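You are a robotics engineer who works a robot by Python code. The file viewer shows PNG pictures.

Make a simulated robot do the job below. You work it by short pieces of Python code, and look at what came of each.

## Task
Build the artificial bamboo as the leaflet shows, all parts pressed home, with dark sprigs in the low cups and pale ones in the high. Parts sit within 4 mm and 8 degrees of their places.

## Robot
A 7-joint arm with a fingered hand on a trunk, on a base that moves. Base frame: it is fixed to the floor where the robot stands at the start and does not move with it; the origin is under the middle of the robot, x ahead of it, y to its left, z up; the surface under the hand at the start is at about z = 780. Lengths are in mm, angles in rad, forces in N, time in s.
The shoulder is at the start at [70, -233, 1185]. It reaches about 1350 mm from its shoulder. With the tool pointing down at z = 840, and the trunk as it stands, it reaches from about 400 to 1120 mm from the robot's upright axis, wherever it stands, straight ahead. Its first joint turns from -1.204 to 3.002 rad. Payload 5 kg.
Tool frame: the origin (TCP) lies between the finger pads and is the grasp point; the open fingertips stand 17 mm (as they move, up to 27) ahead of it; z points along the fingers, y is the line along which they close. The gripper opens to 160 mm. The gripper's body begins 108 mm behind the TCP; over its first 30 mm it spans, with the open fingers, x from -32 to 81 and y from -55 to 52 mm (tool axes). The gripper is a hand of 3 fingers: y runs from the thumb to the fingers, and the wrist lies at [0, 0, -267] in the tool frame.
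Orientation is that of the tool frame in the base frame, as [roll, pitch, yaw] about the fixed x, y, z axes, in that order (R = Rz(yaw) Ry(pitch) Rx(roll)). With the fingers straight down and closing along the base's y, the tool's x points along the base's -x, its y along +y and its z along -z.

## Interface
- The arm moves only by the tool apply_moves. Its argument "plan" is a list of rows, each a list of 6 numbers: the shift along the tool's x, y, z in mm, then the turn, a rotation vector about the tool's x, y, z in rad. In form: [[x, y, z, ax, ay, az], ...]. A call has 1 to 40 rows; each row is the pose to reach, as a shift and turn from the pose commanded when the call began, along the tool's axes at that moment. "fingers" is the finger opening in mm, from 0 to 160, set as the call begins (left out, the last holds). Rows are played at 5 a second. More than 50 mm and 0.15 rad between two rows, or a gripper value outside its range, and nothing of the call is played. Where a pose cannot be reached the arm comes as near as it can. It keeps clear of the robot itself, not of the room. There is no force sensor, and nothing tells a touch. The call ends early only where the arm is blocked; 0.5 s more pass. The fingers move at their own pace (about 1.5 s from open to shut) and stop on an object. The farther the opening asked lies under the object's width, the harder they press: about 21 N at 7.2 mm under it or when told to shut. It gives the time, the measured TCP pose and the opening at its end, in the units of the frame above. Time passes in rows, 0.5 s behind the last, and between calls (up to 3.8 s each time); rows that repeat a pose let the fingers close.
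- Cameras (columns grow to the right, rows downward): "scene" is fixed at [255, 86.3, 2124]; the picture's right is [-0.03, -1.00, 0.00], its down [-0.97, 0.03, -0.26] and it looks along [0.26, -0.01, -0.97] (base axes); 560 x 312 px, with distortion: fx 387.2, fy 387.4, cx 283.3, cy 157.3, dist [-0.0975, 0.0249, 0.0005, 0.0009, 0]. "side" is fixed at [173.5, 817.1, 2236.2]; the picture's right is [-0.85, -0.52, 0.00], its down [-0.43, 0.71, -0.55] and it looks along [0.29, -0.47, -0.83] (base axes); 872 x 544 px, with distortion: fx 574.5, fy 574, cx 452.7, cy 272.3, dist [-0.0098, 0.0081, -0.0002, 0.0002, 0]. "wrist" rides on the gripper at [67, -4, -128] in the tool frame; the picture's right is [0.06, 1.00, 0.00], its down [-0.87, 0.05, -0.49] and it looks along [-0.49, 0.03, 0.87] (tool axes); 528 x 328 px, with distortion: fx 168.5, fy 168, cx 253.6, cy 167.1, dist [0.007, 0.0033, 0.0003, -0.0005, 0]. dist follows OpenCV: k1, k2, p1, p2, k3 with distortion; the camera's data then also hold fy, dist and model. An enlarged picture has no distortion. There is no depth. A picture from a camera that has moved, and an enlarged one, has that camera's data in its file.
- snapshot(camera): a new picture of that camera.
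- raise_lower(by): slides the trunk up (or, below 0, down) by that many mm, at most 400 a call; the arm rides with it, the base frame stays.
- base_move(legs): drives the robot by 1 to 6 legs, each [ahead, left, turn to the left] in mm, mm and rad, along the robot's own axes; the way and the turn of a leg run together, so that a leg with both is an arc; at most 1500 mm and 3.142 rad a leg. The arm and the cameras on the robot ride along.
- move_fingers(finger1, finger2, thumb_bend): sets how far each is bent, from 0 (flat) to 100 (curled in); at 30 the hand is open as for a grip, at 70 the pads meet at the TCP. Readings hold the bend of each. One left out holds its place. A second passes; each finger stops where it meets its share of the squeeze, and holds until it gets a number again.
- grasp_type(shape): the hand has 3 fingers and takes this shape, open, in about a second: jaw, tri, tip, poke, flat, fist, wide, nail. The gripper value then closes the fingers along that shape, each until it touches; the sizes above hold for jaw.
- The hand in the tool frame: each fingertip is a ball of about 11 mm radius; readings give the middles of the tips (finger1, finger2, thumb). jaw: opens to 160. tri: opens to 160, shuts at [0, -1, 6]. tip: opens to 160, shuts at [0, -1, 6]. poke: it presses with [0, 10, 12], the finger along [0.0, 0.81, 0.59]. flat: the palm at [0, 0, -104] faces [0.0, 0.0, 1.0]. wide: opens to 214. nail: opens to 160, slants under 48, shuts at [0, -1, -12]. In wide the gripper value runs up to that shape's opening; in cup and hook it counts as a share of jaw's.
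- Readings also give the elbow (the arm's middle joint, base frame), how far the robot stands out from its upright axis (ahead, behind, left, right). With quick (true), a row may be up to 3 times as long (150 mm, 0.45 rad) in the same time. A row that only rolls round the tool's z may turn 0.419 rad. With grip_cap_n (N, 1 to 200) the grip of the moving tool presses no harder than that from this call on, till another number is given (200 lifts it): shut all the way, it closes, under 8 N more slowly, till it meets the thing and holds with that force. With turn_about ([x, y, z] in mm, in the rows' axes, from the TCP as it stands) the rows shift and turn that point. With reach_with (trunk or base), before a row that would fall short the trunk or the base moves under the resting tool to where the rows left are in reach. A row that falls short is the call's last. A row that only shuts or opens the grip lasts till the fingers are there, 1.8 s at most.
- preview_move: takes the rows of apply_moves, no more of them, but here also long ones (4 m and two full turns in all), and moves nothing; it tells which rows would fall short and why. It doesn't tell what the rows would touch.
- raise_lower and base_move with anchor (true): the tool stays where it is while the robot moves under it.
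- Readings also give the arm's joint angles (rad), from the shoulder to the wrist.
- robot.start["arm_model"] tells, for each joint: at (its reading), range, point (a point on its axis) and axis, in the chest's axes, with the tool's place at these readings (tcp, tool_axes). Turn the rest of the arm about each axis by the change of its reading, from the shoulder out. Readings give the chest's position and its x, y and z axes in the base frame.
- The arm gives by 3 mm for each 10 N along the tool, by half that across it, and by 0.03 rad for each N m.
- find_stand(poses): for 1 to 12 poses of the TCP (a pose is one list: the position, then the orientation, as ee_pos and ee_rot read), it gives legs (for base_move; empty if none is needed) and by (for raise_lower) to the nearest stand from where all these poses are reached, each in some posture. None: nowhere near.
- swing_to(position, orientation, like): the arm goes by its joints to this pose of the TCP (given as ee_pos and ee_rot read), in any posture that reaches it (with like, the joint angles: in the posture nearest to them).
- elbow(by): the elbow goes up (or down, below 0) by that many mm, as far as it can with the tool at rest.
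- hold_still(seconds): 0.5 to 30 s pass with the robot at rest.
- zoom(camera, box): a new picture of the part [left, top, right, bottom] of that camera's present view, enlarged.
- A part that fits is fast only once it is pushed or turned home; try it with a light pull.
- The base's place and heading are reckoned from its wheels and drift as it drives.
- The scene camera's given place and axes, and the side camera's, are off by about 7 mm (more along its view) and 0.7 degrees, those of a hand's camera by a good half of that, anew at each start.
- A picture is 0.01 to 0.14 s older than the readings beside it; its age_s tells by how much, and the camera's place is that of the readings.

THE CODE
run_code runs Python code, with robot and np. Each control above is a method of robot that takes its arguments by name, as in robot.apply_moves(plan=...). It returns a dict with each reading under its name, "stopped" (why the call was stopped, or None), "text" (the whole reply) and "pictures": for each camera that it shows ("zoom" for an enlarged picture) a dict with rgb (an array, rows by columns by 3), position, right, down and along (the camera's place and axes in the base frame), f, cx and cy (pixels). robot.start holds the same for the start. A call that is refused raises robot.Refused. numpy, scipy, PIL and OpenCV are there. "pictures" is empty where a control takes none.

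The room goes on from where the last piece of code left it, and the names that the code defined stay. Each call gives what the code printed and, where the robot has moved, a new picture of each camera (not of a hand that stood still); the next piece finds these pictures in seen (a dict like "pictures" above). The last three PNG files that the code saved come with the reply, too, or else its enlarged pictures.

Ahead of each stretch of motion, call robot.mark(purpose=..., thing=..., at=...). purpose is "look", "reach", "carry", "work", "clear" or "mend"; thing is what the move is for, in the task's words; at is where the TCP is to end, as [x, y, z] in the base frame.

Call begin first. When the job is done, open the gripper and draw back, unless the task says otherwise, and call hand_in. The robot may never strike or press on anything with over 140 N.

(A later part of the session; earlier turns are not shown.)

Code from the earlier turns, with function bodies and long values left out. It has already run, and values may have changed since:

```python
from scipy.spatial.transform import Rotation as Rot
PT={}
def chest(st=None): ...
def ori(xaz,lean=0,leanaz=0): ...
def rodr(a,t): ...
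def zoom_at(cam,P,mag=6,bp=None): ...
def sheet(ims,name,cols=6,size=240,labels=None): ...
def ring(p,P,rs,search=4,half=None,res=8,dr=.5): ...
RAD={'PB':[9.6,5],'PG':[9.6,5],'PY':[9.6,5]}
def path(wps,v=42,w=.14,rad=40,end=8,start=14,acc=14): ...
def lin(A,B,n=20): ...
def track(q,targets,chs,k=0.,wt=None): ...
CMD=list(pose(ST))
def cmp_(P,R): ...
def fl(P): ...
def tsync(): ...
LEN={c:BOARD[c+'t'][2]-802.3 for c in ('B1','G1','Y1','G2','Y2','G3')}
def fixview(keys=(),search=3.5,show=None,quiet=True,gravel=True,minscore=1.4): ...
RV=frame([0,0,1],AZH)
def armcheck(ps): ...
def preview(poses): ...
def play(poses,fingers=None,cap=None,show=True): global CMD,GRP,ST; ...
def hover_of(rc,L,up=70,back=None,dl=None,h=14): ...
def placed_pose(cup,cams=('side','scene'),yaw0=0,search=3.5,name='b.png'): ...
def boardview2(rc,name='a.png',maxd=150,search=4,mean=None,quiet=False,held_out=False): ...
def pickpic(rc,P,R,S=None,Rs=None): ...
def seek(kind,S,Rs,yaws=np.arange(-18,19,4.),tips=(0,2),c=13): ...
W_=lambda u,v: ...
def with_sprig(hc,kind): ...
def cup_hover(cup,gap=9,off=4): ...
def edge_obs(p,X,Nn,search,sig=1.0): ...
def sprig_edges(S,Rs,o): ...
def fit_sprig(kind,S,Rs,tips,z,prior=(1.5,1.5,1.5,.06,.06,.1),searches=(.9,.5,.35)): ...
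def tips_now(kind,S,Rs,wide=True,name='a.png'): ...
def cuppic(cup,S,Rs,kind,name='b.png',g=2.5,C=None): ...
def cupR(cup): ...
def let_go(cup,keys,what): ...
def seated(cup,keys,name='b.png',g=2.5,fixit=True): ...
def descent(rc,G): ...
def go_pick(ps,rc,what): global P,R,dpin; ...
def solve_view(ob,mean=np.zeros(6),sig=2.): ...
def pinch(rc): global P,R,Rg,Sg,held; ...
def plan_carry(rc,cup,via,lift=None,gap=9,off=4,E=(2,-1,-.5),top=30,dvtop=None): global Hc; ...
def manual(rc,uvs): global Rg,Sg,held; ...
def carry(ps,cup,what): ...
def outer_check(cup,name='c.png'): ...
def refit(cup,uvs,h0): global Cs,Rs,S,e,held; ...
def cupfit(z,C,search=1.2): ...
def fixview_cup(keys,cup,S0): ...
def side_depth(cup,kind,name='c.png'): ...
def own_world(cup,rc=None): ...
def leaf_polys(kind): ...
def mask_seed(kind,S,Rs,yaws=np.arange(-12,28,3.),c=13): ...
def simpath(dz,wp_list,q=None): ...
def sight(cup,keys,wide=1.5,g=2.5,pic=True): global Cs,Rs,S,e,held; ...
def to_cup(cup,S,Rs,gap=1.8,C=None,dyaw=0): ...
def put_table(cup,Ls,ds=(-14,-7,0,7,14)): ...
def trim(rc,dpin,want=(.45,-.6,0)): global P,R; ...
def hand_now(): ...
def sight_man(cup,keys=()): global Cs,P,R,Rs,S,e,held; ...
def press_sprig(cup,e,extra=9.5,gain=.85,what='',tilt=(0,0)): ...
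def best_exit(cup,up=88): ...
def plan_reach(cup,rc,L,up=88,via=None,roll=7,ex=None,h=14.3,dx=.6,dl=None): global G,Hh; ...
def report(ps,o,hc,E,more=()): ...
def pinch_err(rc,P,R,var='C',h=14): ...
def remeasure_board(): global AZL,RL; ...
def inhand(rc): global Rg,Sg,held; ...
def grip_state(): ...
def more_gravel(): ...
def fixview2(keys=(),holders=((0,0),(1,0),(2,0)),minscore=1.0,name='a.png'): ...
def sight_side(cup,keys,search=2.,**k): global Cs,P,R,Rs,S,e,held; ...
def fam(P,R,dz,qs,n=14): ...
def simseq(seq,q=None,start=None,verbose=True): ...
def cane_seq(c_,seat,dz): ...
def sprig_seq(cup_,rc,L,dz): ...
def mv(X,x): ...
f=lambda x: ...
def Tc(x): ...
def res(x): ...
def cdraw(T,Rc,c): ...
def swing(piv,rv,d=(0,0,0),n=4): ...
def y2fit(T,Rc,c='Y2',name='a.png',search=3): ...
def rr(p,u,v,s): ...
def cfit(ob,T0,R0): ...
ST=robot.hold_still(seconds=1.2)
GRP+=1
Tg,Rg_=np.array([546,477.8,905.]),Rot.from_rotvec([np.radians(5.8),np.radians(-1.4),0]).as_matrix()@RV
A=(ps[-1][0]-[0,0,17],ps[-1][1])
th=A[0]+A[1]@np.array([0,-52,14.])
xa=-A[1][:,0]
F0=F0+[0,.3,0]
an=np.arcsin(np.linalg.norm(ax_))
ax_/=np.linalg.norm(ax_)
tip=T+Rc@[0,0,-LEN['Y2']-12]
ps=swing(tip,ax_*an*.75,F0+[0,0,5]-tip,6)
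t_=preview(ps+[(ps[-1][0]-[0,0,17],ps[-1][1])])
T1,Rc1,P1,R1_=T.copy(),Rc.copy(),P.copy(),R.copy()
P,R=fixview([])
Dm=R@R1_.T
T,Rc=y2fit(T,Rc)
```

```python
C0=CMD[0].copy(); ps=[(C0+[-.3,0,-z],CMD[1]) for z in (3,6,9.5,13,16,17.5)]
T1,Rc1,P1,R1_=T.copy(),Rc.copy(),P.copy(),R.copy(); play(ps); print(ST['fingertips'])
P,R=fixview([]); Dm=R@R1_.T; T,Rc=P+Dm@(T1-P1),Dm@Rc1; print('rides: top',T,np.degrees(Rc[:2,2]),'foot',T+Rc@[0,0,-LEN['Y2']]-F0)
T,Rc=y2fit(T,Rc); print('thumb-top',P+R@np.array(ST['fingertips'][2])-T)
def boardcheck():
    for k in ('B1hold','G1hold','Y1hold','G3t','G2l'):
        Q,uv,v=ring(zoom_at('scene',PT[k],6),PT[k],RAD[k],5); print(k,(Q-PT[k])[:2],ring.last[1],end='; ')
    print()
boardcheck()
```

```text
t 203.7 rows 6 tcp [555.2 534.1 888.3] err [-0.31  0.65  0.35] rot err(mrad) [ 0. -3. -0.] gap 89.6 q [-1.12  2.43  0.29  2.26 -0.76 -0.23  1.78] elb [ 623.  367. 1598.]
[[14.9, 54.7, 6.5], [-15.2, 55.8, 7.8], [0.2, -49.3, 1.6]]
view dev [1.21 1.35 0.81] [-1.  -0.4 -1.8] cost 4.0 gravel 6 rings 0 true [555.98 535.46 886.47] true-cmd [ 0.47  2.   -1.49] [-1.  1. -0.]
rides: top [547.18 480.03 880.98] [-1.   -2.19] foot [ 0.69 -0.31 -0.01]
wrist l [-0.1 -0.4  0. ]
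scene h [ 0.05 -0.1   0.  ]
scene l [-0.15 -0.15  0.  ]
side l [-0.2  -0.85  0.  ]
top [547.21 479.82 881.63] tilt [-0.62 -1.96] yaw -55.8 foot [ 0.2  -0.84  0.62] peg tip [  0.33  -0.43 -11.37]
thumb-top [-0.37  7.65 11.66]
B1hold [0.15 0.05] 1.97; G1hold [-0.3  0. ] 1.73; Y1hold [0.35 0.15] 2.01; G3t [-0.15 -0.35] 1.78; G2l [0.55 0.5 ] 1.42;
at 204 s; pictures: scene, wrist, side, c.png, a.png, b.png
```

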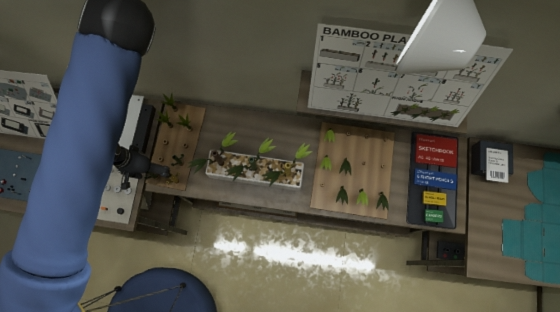

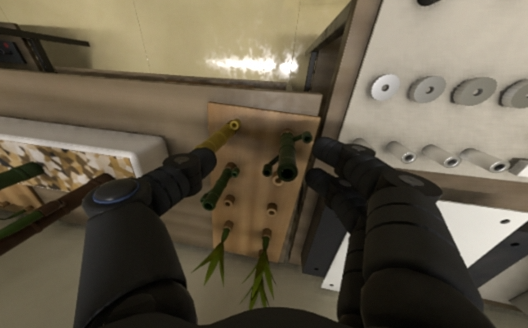

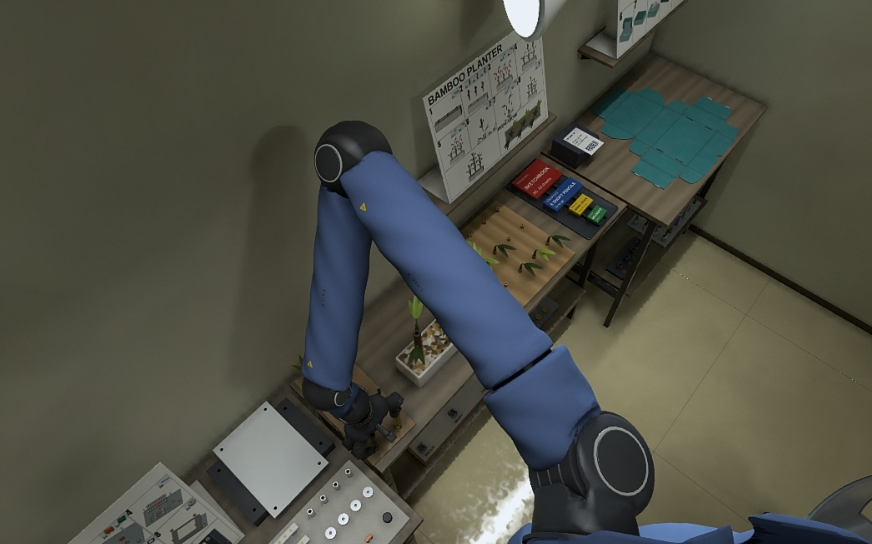

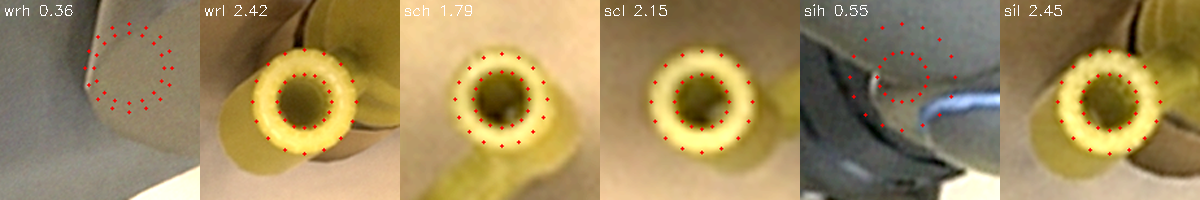

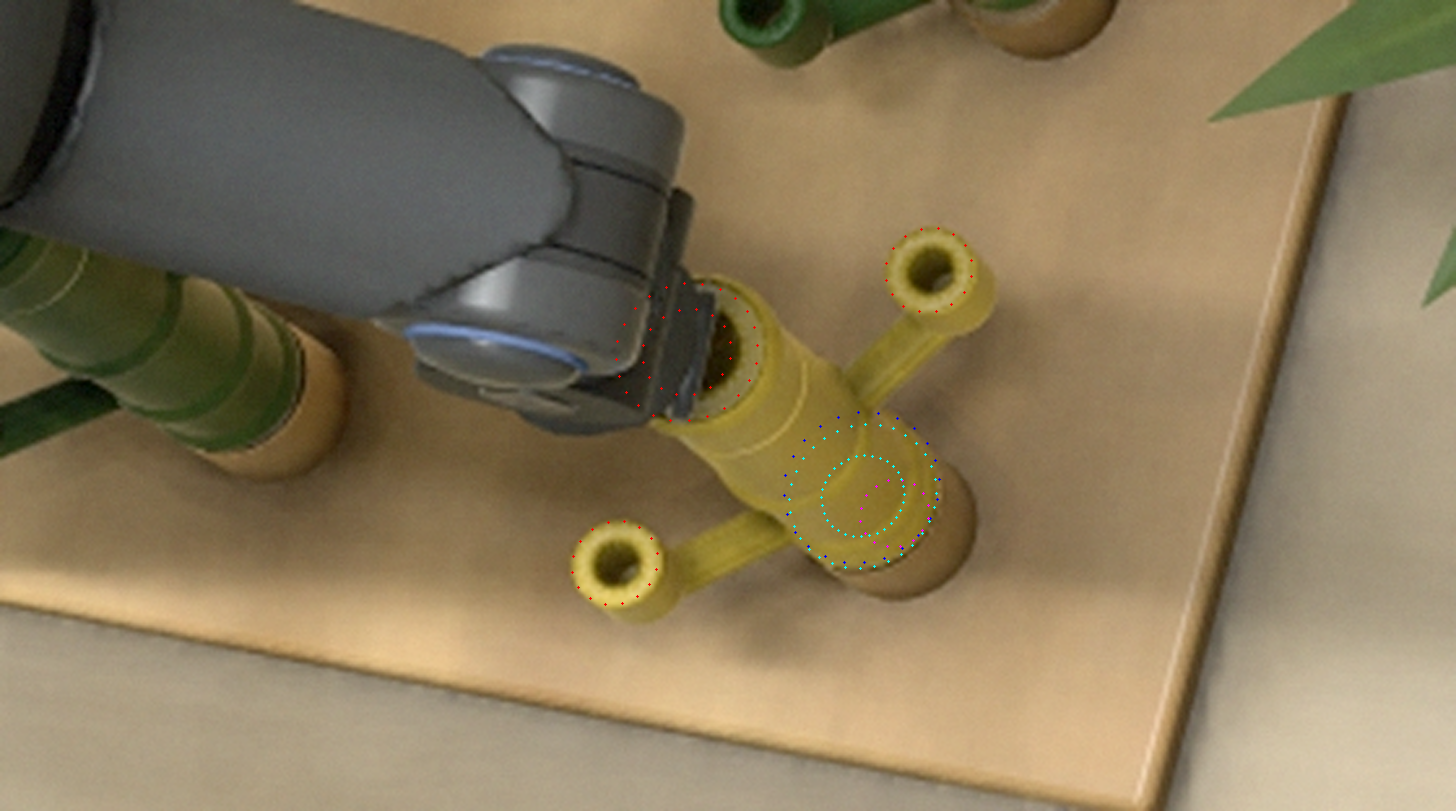

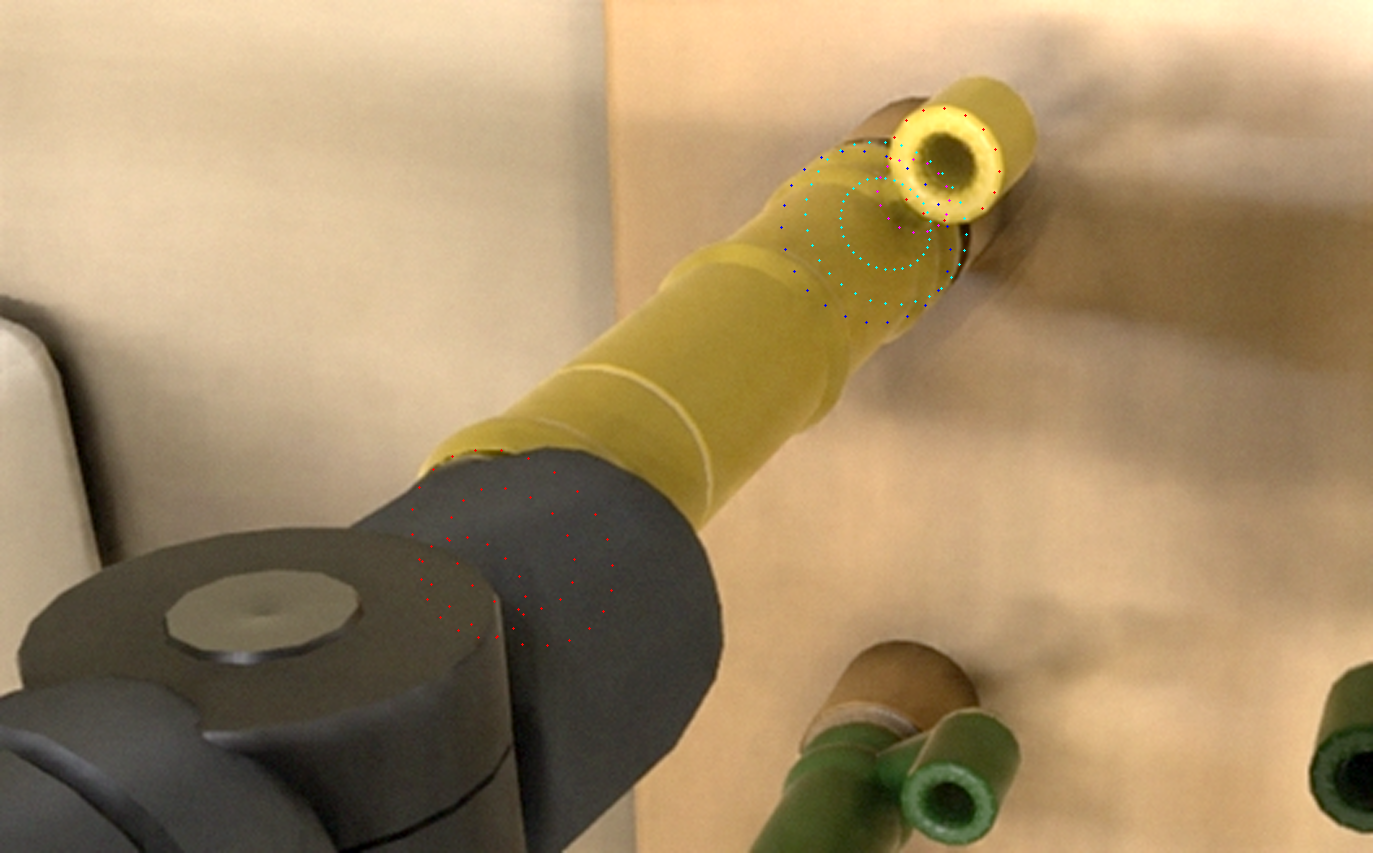

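```python
xa=-R[:,0]; xa[2]=0; xa/=np.linalg.norm(xa)
ps=swing(T+[0,6,0],xa*np.radians(10),[0,-4.5,1.5],7); print(preview(ps).split('\n')[0],ps[-1][0]-CMD[0],np.degrees(ps[-1][1][:2,2]))
T1,Rc1,P1,R1_=T.copy(),Rc.copy(),P.copy(),R.copy(); play(ps); print(ST['fingertips'])
P,R=fixview([]); Dm=R@R1_.T; Tr,Rr=P+Dm@(T1-P1),Dm@Rc1; print('if it rides: top',Tr,np.degrees(Rr[:2,2]),'foot',Tr+Rr@[0,0,-LEN['Y2']]-F0)
T,Rc=y2fit(T1+[0,-3,0],rodr(xa,np.radians(2))@Rc1,search=6); print('thumb-top',P+R@np.array(ST['fingertips'][2])-T); boardcheck()
```

```text
every row is in reach [-0.29 -6.08 10.18] [0.34 0.19]
t 205.4 rows 7 tcp [553.4 529.5 898. ] err [-1.82  2.13 -0.13] rot err(mrad) [-1.  3.  2.] gap 89.6 q [-1.03  2.24  0.23  2.29 -0.65 -0.26  1.59] elb [ 574.  263. 1597.]
[[14.9, 54.7, 6.5], [-15.2, 55.8, 7.8], [-0.7, -48.3, 1.7]]
view dev [ 0.09  0.93 -0.96] [ 0.6 -0.3 -0.2] cost 2.4 gravel 4 rings 0 true [554.68 529.31 897.17] true-cmd [-0.54  1.94 -0.97] [-2.  5.  2.]
if it rides: top [546.27 475.3  882.73] [ -2.18 -11.64] foot [1.41 7.95 3.37]
wrist l [-0.5  -0.85  0.  ]
scene h [-0.45 -1.1   0.  ]
scene l [-0.55 -0.95  0.  ]
top [547.44 476.11 881.33] tilt [ 0.06 -3.58] yaw -56.2 foot [-0.51 -2.32  0.42] peg tip [ -0.52  -1.57 -11.55]
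thumb-top [-0.82  5.58 14.08]
B1hold [2.2  4.95] 0.13; G1hold [-0.15 -0.7 ] 1.81; Y1hold [-0.15 -1.15] 1.3; G3t [-0.1 -1.4] 1.81; G2l [0.45 3.2 ] 0.2;
at 205 s; pictures: scene, wrist, side, c.png, a.png, b.png
```

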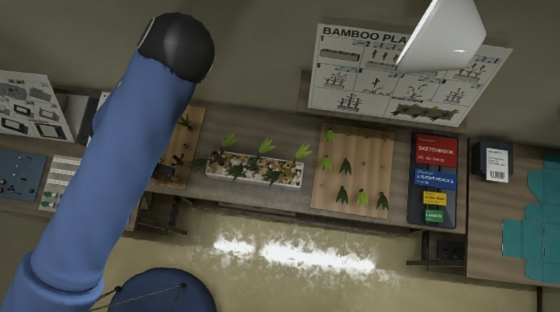

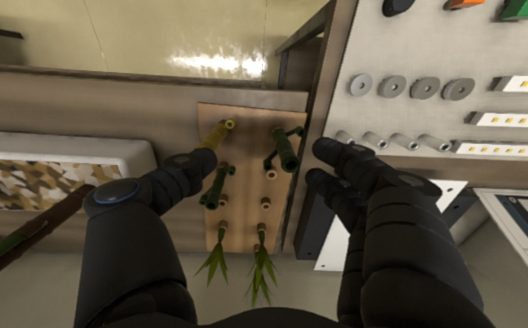

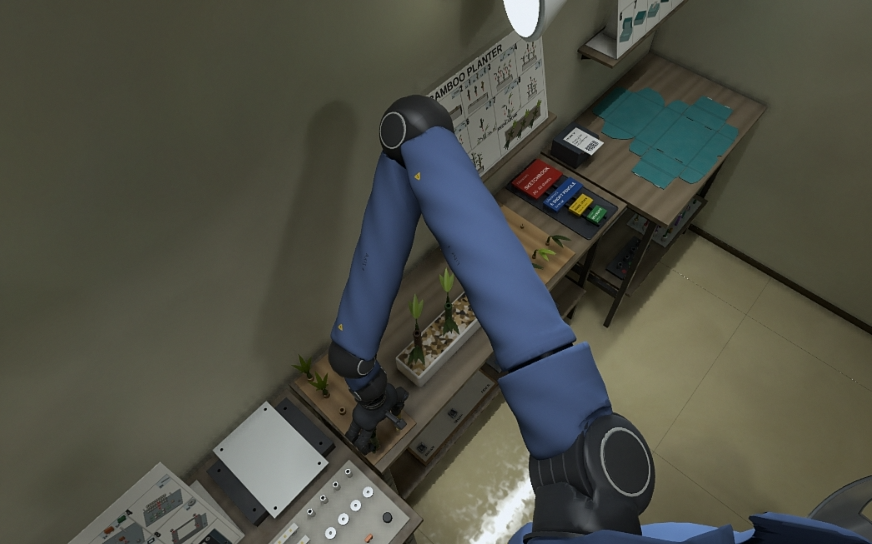

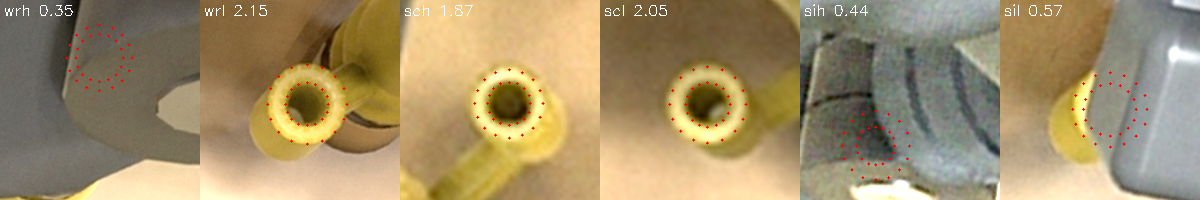

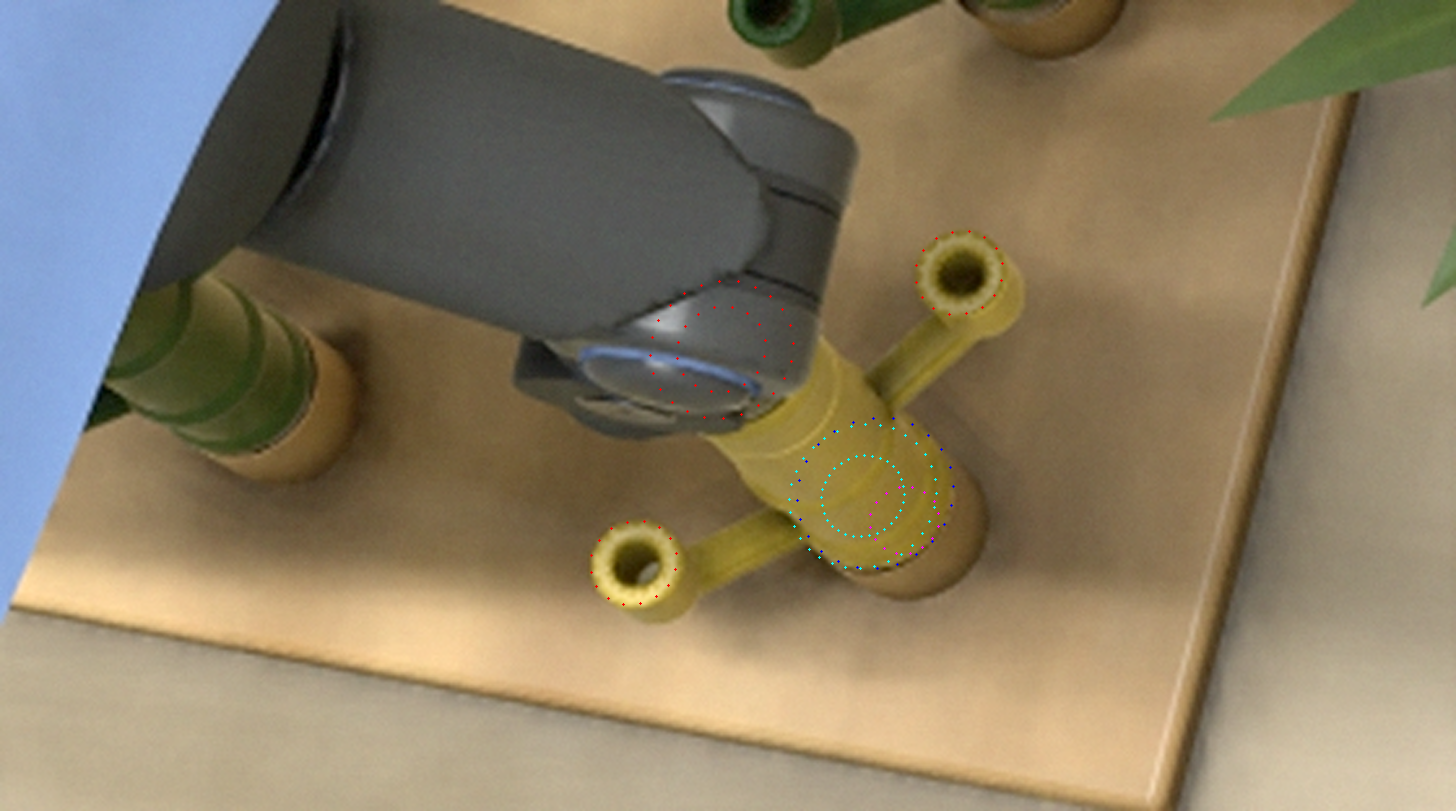

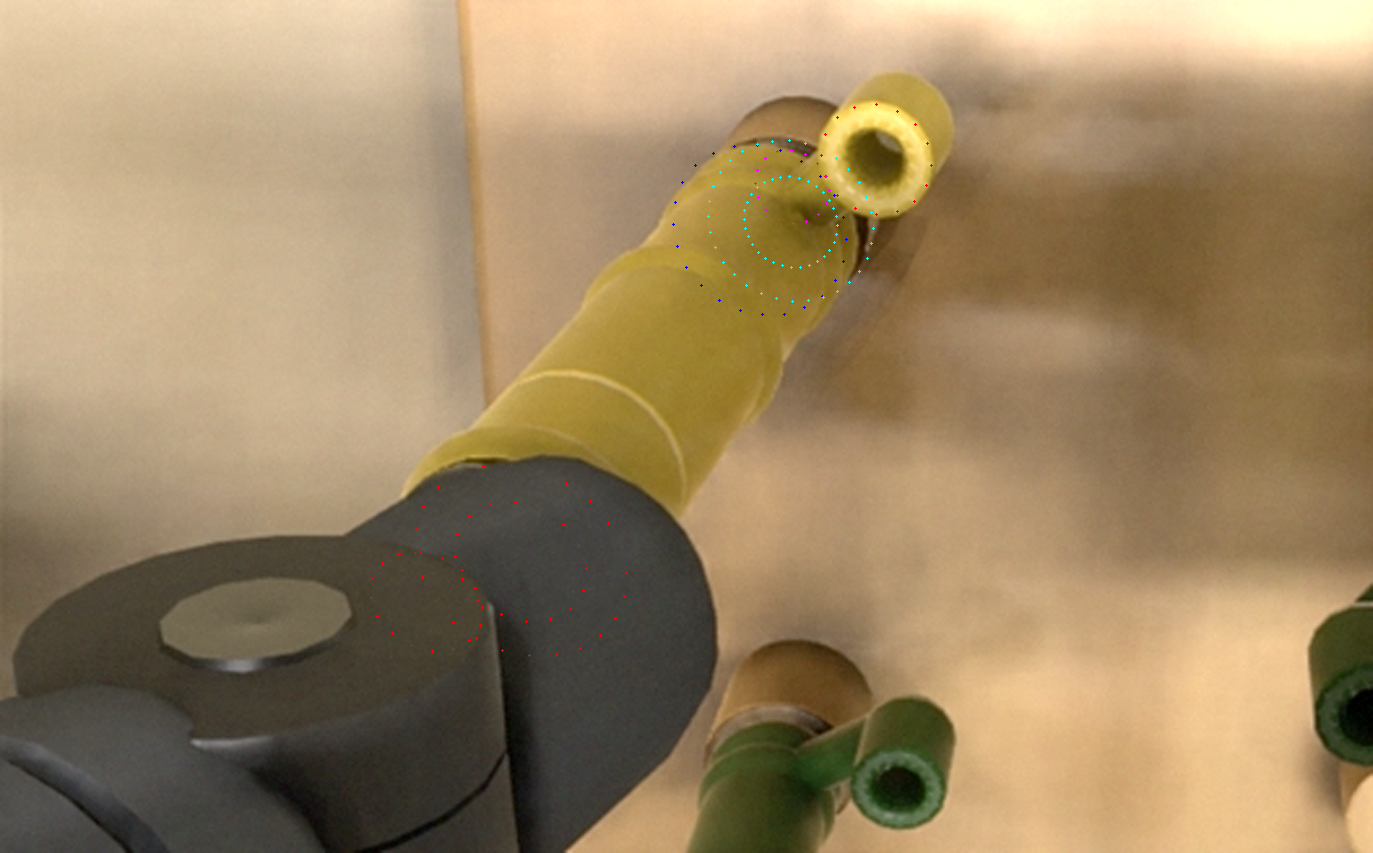

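```python
ps=swing(T+[0,5,0],xa*np.radians(5),[0,-.5,7],6); print(preview(ps).split('\n')[0],ps[-1][0]-CMD[0])
T1,Rc1,P1,R1_=T.copy(),Rc.copy(),P.copy(),R.copy(); play(ps); print(ST['fingertips'])
P,R=fixview([])
T,Rc=y2fit(T1,Rc1,search=5); print('thumb-top',P+R@np.array(ST['fingertips'][2])-T); boardcheck()
```

```text
every row is in reach [-0.29 -2.04 11.19]
t 206.9 rows 6 tcp [553.8 524.5 909.6] err [-1.14 -0.83  0.28] rot err(mrad) [-2.  2. -2.] gap 89.9 q [-0.95  2.13  0.19  2.31 -0.62 -0.26  1.49] elb [ 542.  213. 1590.]
[[14.9, 54.7, 6.5], [-15.2, 55.8, 7.8], [0.2, -49.2, 2.3]]
view dev [0.37 1.25 0.13] [-0.9 -0.2 -0.4] cost 0.9 gravel 4 rings 0 true [555.3  526.34 908.46] true-cmd [ 0.37  1.01 -0.86] [-2.  3.  1.]
wrist l [ 2.5  -1.85  0.  ]
side l [ 2.15 -3.4   0.  ]
top [548.68 474.   885.55] tilt [ 0.19 -3.88] yaw -56.2 foot [ 0.55 -4.02  4.67] peg tip [ 0.51 -3.2  -7.31]
thumb-top [-2.46  4.4  16.27]
B1hold [-4.9   3.75] 0.15; G1hold [-5.05 -1.  ] 0.16; Y1hold [ 3.9 -1.5] 0.13; G3t [-5.  5.] 0.15; G2l [-1.1  -1.45] 0.19;
at 207 s; pictures: scene, wrist, side, c.png, a.png, b.png
```

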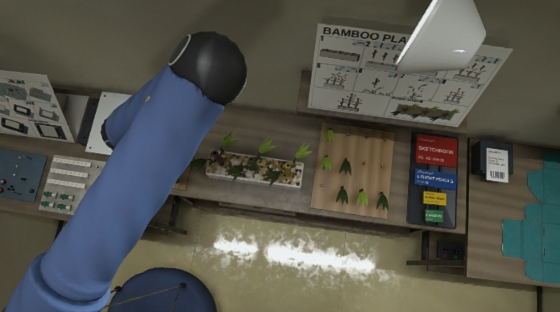

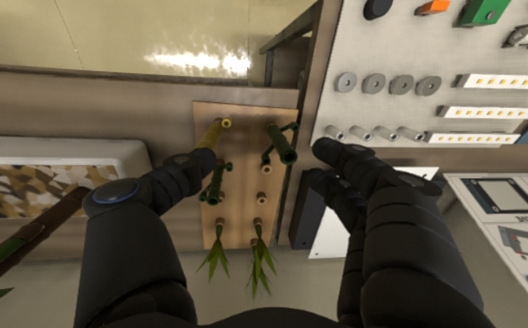

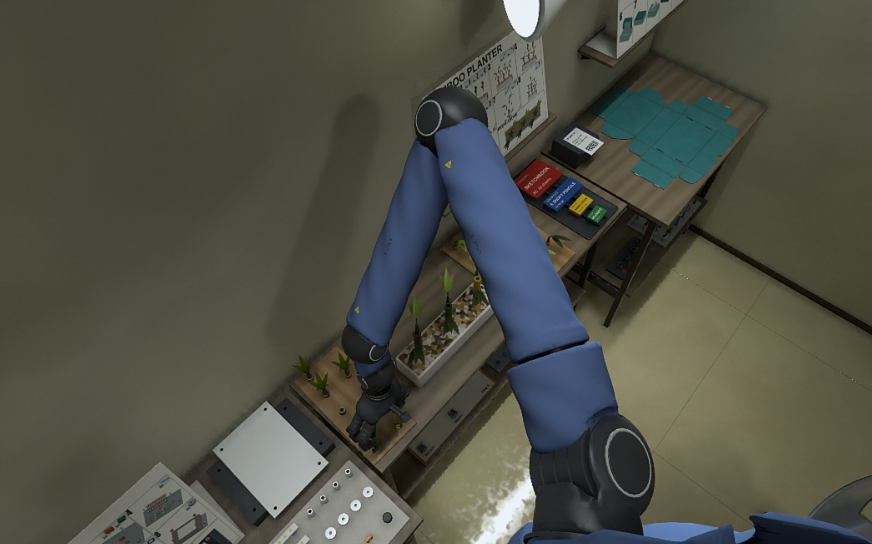

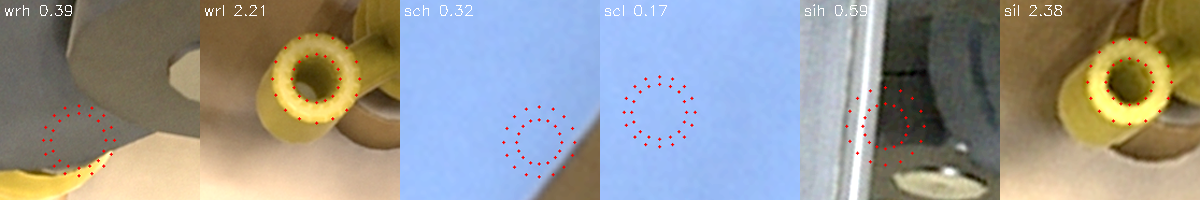

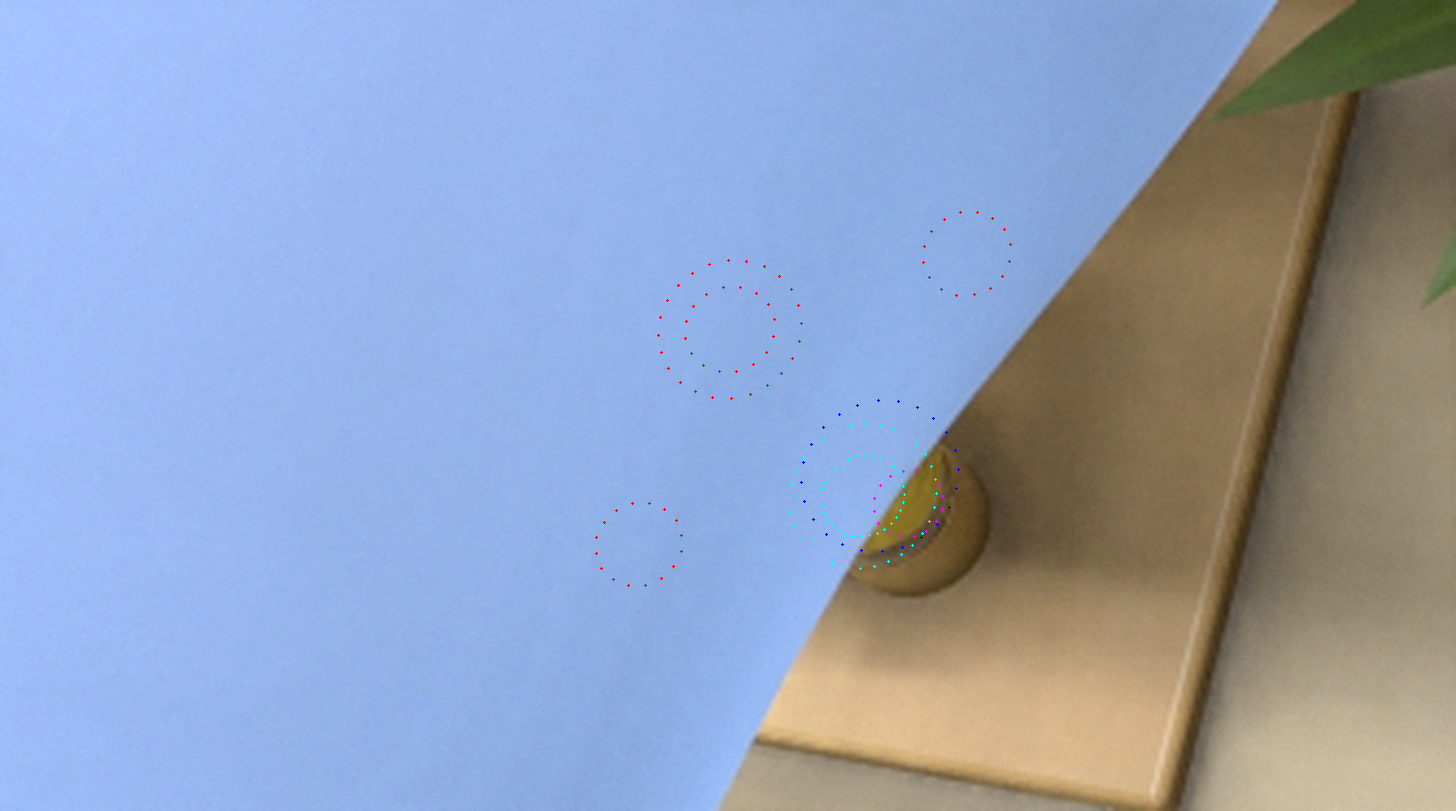

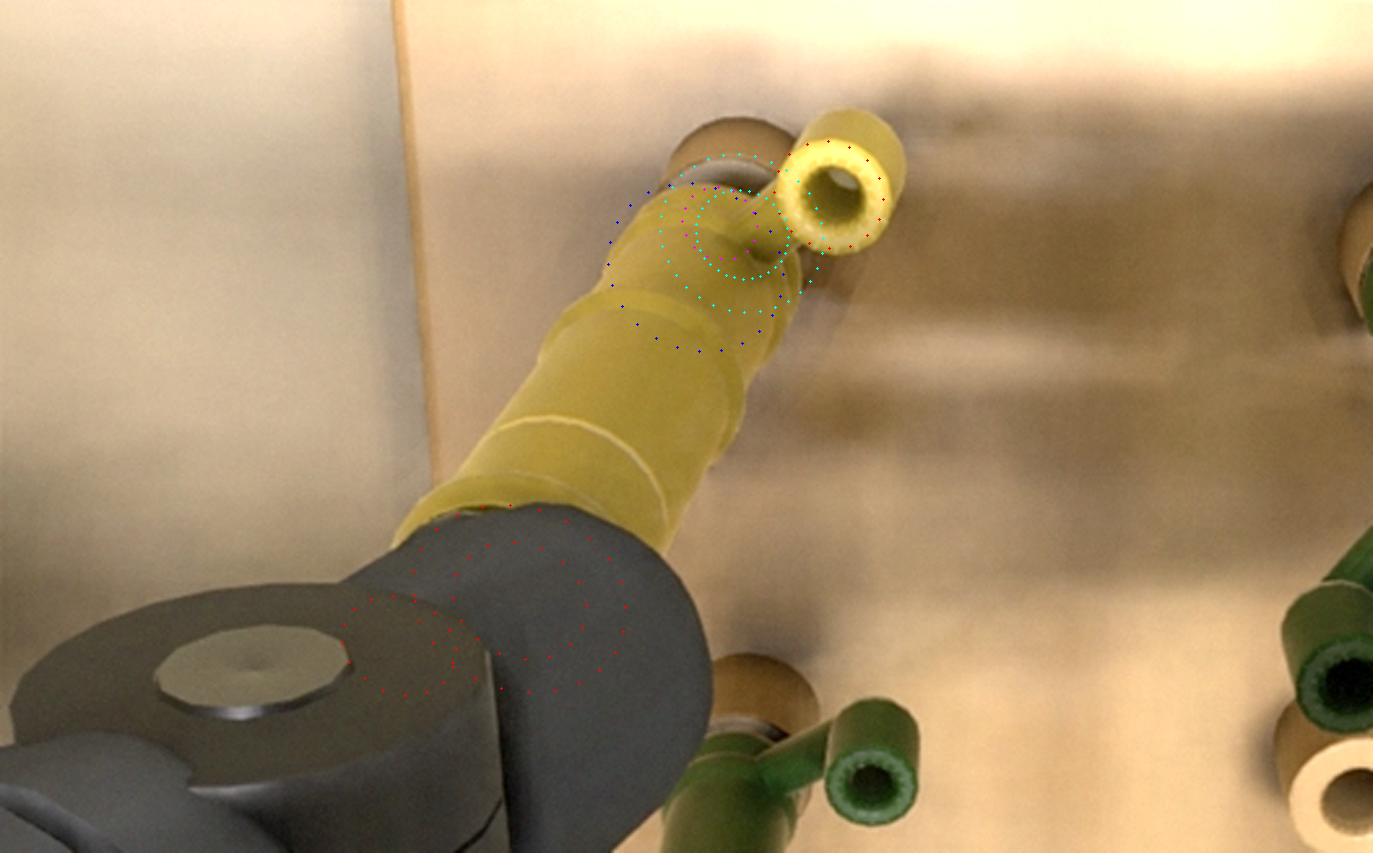

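```python
th=P+R@np.array(ST['fingertips'][2]); Tn=th-[-.8,4.5,14.3]; print(Tn,PT['Y2t'])
ya=np.cross([0,0,1.],xa); Ttar=np.array([547.6,479.5,881.6])
D1=rodr(xa,np.radians(-4)); A=(CMD[0]+(Ttar+D1@(P-Tn)-P),D1@CMD[1]); PA=Ttar+D1@(P-Tn)
cand={}
for sg in (1,-1):
    L=lin((CMD[0],CMD[1]),A,3)
    for f in np.arange(1,9)/8:
        Dm=rodr(ya,sg*np.radians(17)*f); L.append((A[0]+(Ttar+Dm@(PA-Ttar)-PA)+sg*xa*3.5*min(1,f*4)+[0,0,2.0*f],Dm@A[1]))
    cand[sg]=L; print(sg,preview(L),armcheck(L))
```

```text
[547.02 473.89 887.51] [547.86 483.05 881.06]
1 every row is in reach
fingertips at the last pose, as now bent (base frame): [[558.0, 589.0, 900.0], [586.0, 583.0, 891.0], [554.0, 483.0, 898.0]] ('arm clearance', 156, 10, 'q end', array([-1.04,  2.23,  0.25,  2.11, -0.66,  0.18,  1.48]), 'marg', 0.11)
-1 every row is in reach
fingertips at the last pose, as now bent (base frame): [[544.0, 591.0, 890.0], [572.0, 586.0, 899.0], [539.0, 486.0, 897.0]] ('arm clearance', 154, 10, 'q end', array([-1.12,  2.27,  0.24,  2.42, -0.64, -0.73,  1.68]), 'marg', 0.03)
at 207 s; pictures: scene, wrist, side
```

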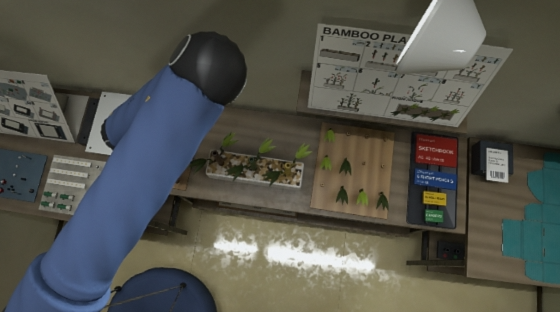

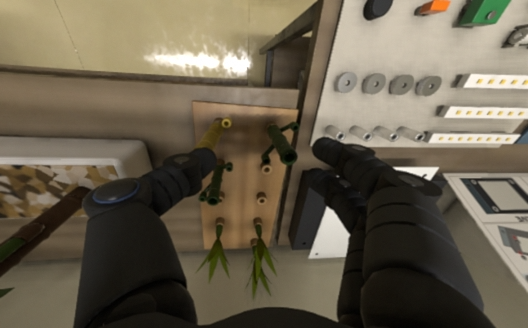

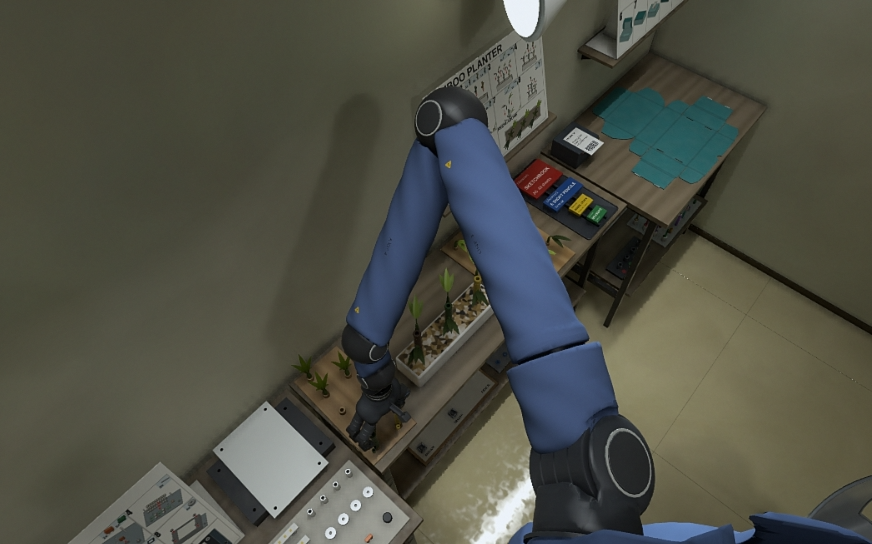

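```python
play(cand[1]); print(ST['fingertips'])
P,R=fixview([])
T,Rc=y2fit(Ttar+xa*3,rodr(ya,np.radians(2.5))@RV,search=5); print('thumb-top',P+R@np.array(ST['fingertips'][2])-T); boardcheck()
```

```text
t 209.5 rows 11 tcp [562.5 531.3 901.1] err [-1.7   0.62 -0.22] rot err(mrad) [ 1. -1.  1.] gap 89.9 q [-1.03  2.23  0.26  2.12 -0.66  0.17  1.49] elb [ 574.  265. 1594.]
[[14.9, 54.7, 6.5], [-15.2, 55.8, 7.8], [0.2, -49.2, 2.3]]
view dev [ 2.31  0.45 -0.78] [-0.5 -3.9  0.5] cost 4.2 gravel 2 rings 0 true [564.39 533.42 900.23] true-cmd [ 0.19  2.74 -1.09] [-3.  2.  2.]
wrist l [0.35 3.9  0.  ]
scene l [-0.3  2.5  0. ]
side l [-0.5  2.9  0. ]
top [549.89 480.24 879.43] tilt [ 2.04 -2.32] yaw -56.8 foot [-0.78  0.08 -1.52] peg tip [ -1.21   0.56 -13.5 ]
thumb-top [ 4.45  5.05 17.82]
B1hold [0.3 2.2] 0.14; G1hold [ 0.2  -0.75] 1.69; Y1hold [4.75 3.15] 0.29; G3t [ 0.2 -1.5] 1.72; G2l [2.4  3.45] 0.17;
at 209 s; pictures: scene, wrist, side, c.png, a.png, b.png
```

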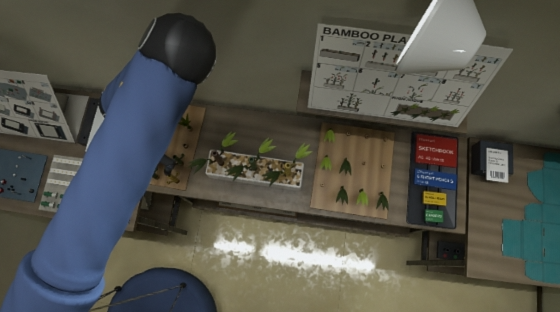

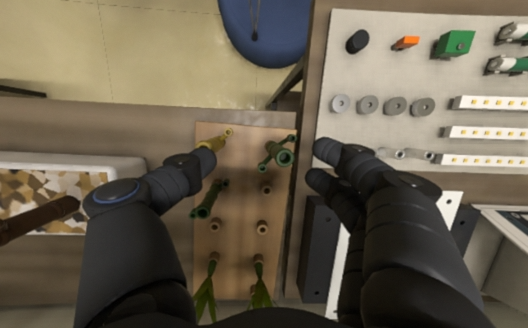

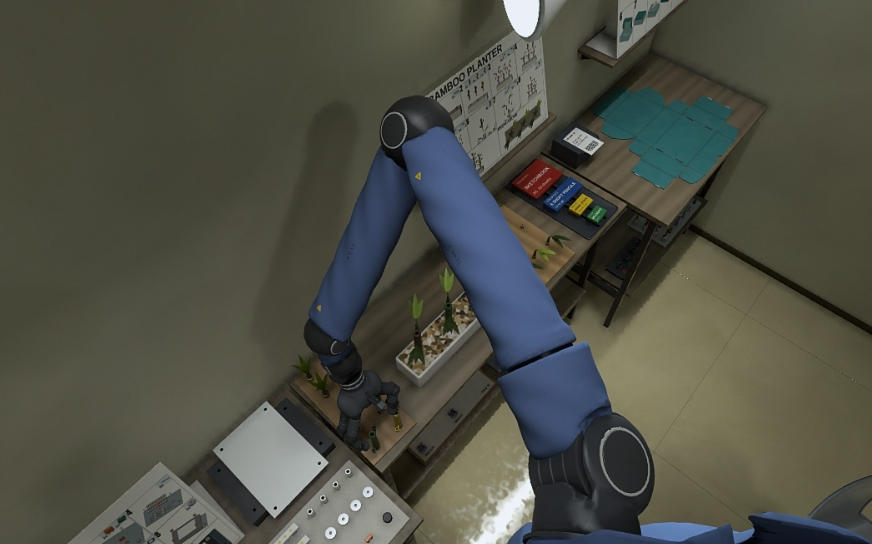

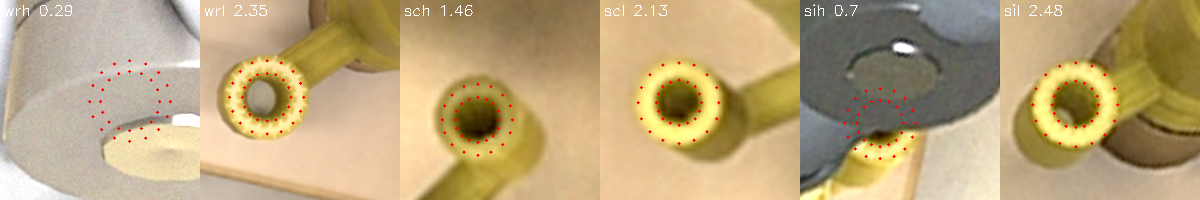

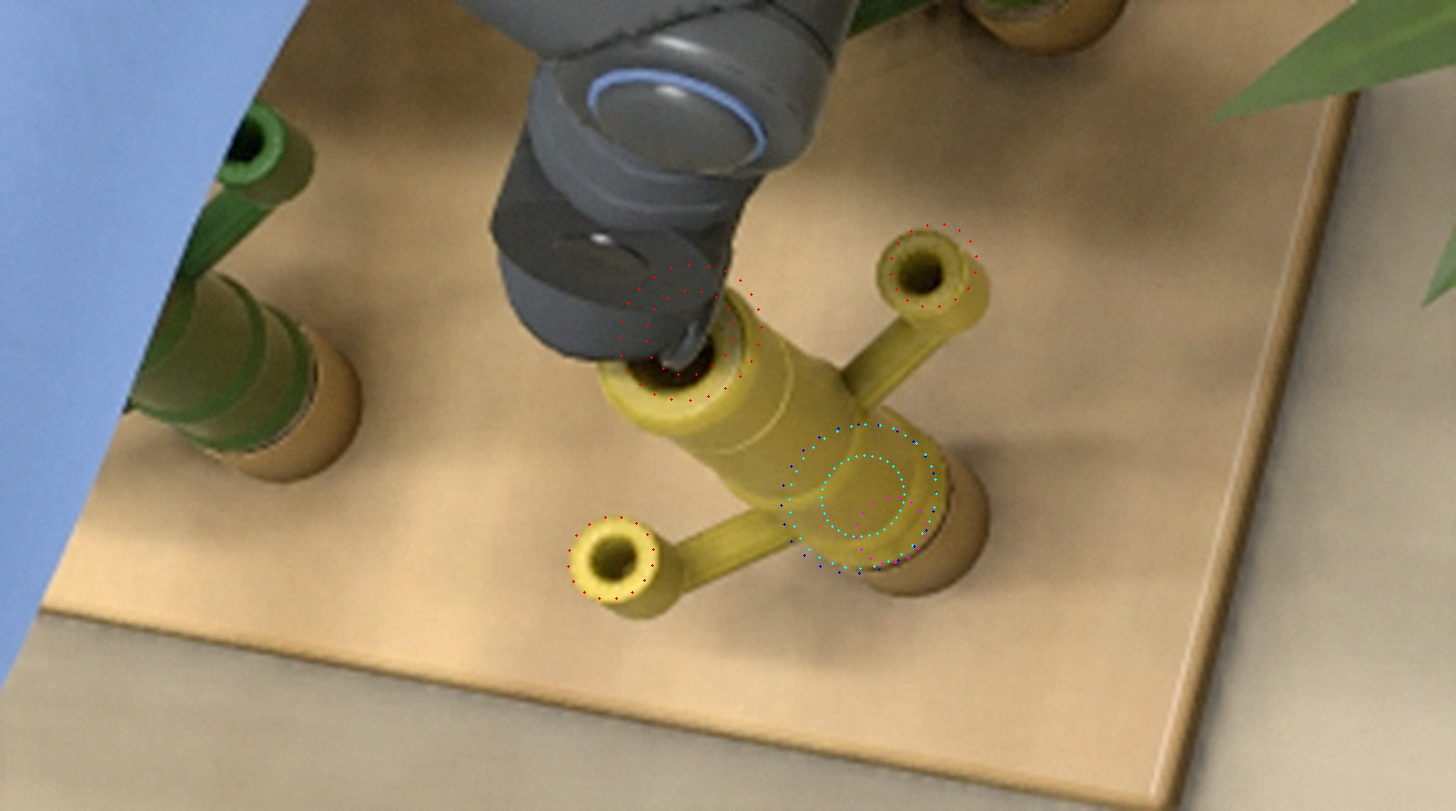

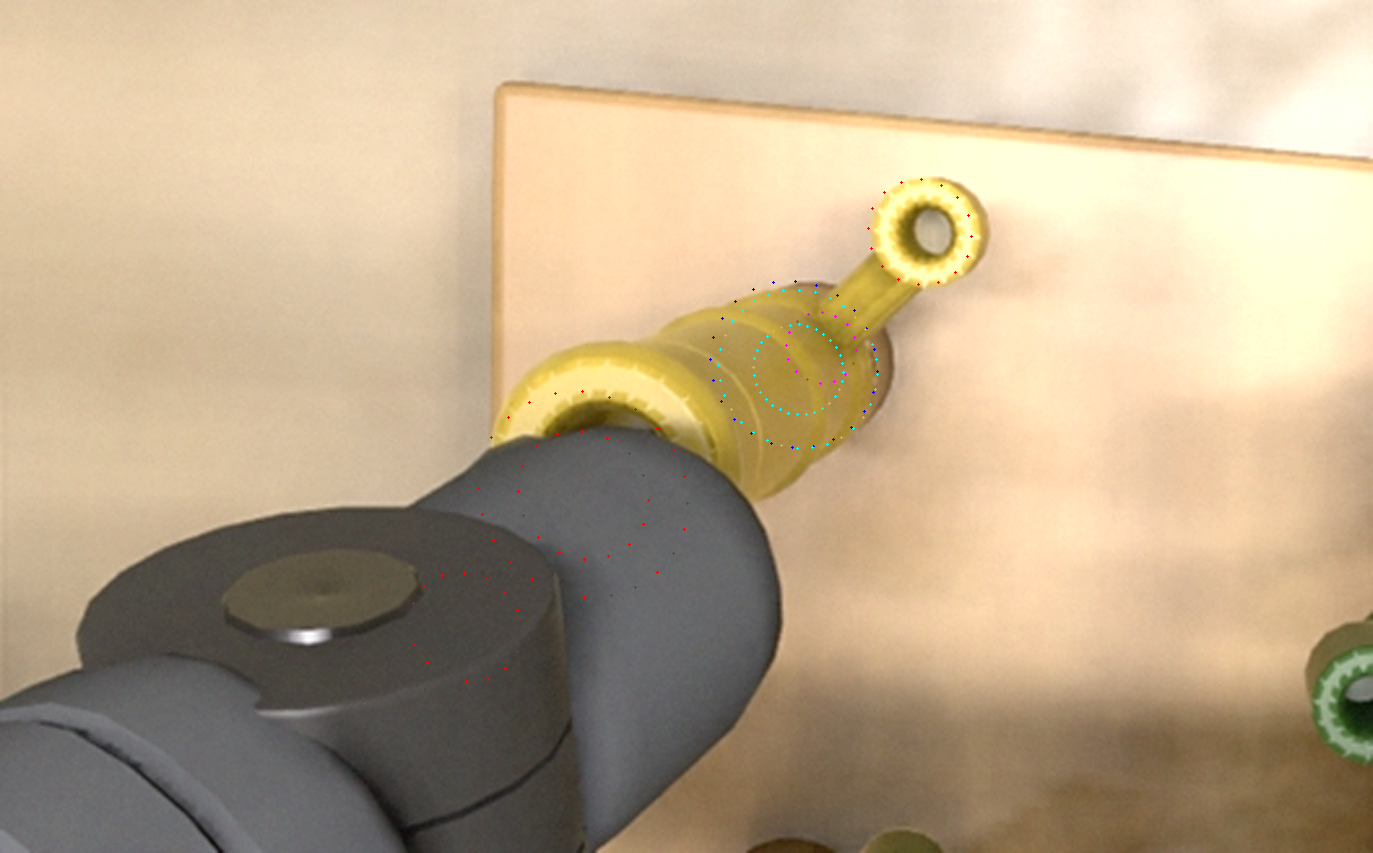

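```python
RC2=ori(169.7-2.6)
C0=CMD[0].copy(); tsync()
ps=path([(C0+[0,0,9],CMD[1]),cmp_(np.array([562,545,922.]),RC2)],rad=4,v=12,w=.09,start=5,end=6); print(len(ps),preview(ps).split('\n')[0])
robot.mark(purpose='reach',thing='medium green cane',at=fl(PT['G2t']-[0,5,8])); play(ps)
P,R=fixview([])
D=[];ims=[];lb=[]
for k in ['G2t','G2h','G2l','Y2t','Y2h','Y2l','G3t','G3h','G3l','B1hold','G1hold','Y1hold']:
    for cam in ('wrist','scene','side'):
        X=PT[k]+[.3,-1,0]; p=zoom_at(cam,X,6); Q,uv,v=ring(p,X,RAD[k],2.5)
        if ring.last[1]>1.45: D.append((k,cam,Q)); print(k,cam,(Q-PT[k])[:2],ring.last[1]); ims.append(v); lb.append(k+cam[:2])
sheet(ims,'a.png',8,170,lb)
```

```text
5 every row is in reach
t 210.7 rows 5 tcp [560.8 543.5 922.8] err [-1.01  1.24 -0.29] rot err(mrad) [2. 2. 1.] gap 89.9 q [-0.99  2.25  0.25  2.31 -0.69 -0.22  1.67] elb [ 573.  269. 1614.]
view dev [0.43 0.52 0.76] [ 0.1 -1.2 -0.5] cost 1.4 gravel 5 rings 0 true [561.83 544.64 922.42] true-cmd [ 0.02  2.38 -0.67] [2. 4. 1.]
G2t wrist [ 0.15 -0.7 ] 1.59
G2t side [-0.2 -1.4] 1.65
G2h wrist [-0.2  -0.95] 1.67
G2h side [-0.6  -1.45] 2.0
G2l wrist [ 0.3  -0.45] 2.14
G2l side [ 0.   -1.15] 2.24
Y2t wrist [ 0.1 -0.9] 1.59
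Y2h wrist [ 0.15 -1.15] 1.58
Y2h scene [-0.1  -1.05] 1.59
Y2l wrist [-0.15 -0.85] 2.39
Y2l scene [-0.05 -1.15] 2.11
Y2l side [-0.6  -1.25] 2.51
G3t scene [ 0.15 -1.5 ] 1.76
G3h scene [ 0.35 -1.45] 1.83
G3l wrist [ 0.3  -1.25] 1.93
G3l scene [-0.05 -1.6 ] 1.57
B1hold wrist [ 0.95 -0.65] 1.93
B1hold scene [ 0.05 -0.75] 1.88
B1hold side [-0.05 -1.  ] 1.62
G1hold wrist [ 0.75 -0.85] 1.74
G1hold scene [ 0.15 -0.85] 1.79
Y1hold wrist [ 0.75 -0.7 ] 2.1
Y1hold scene [ 0.35 -0.75] 2.03
at 211 s; pictures: scene, wrist, side, a.png
```

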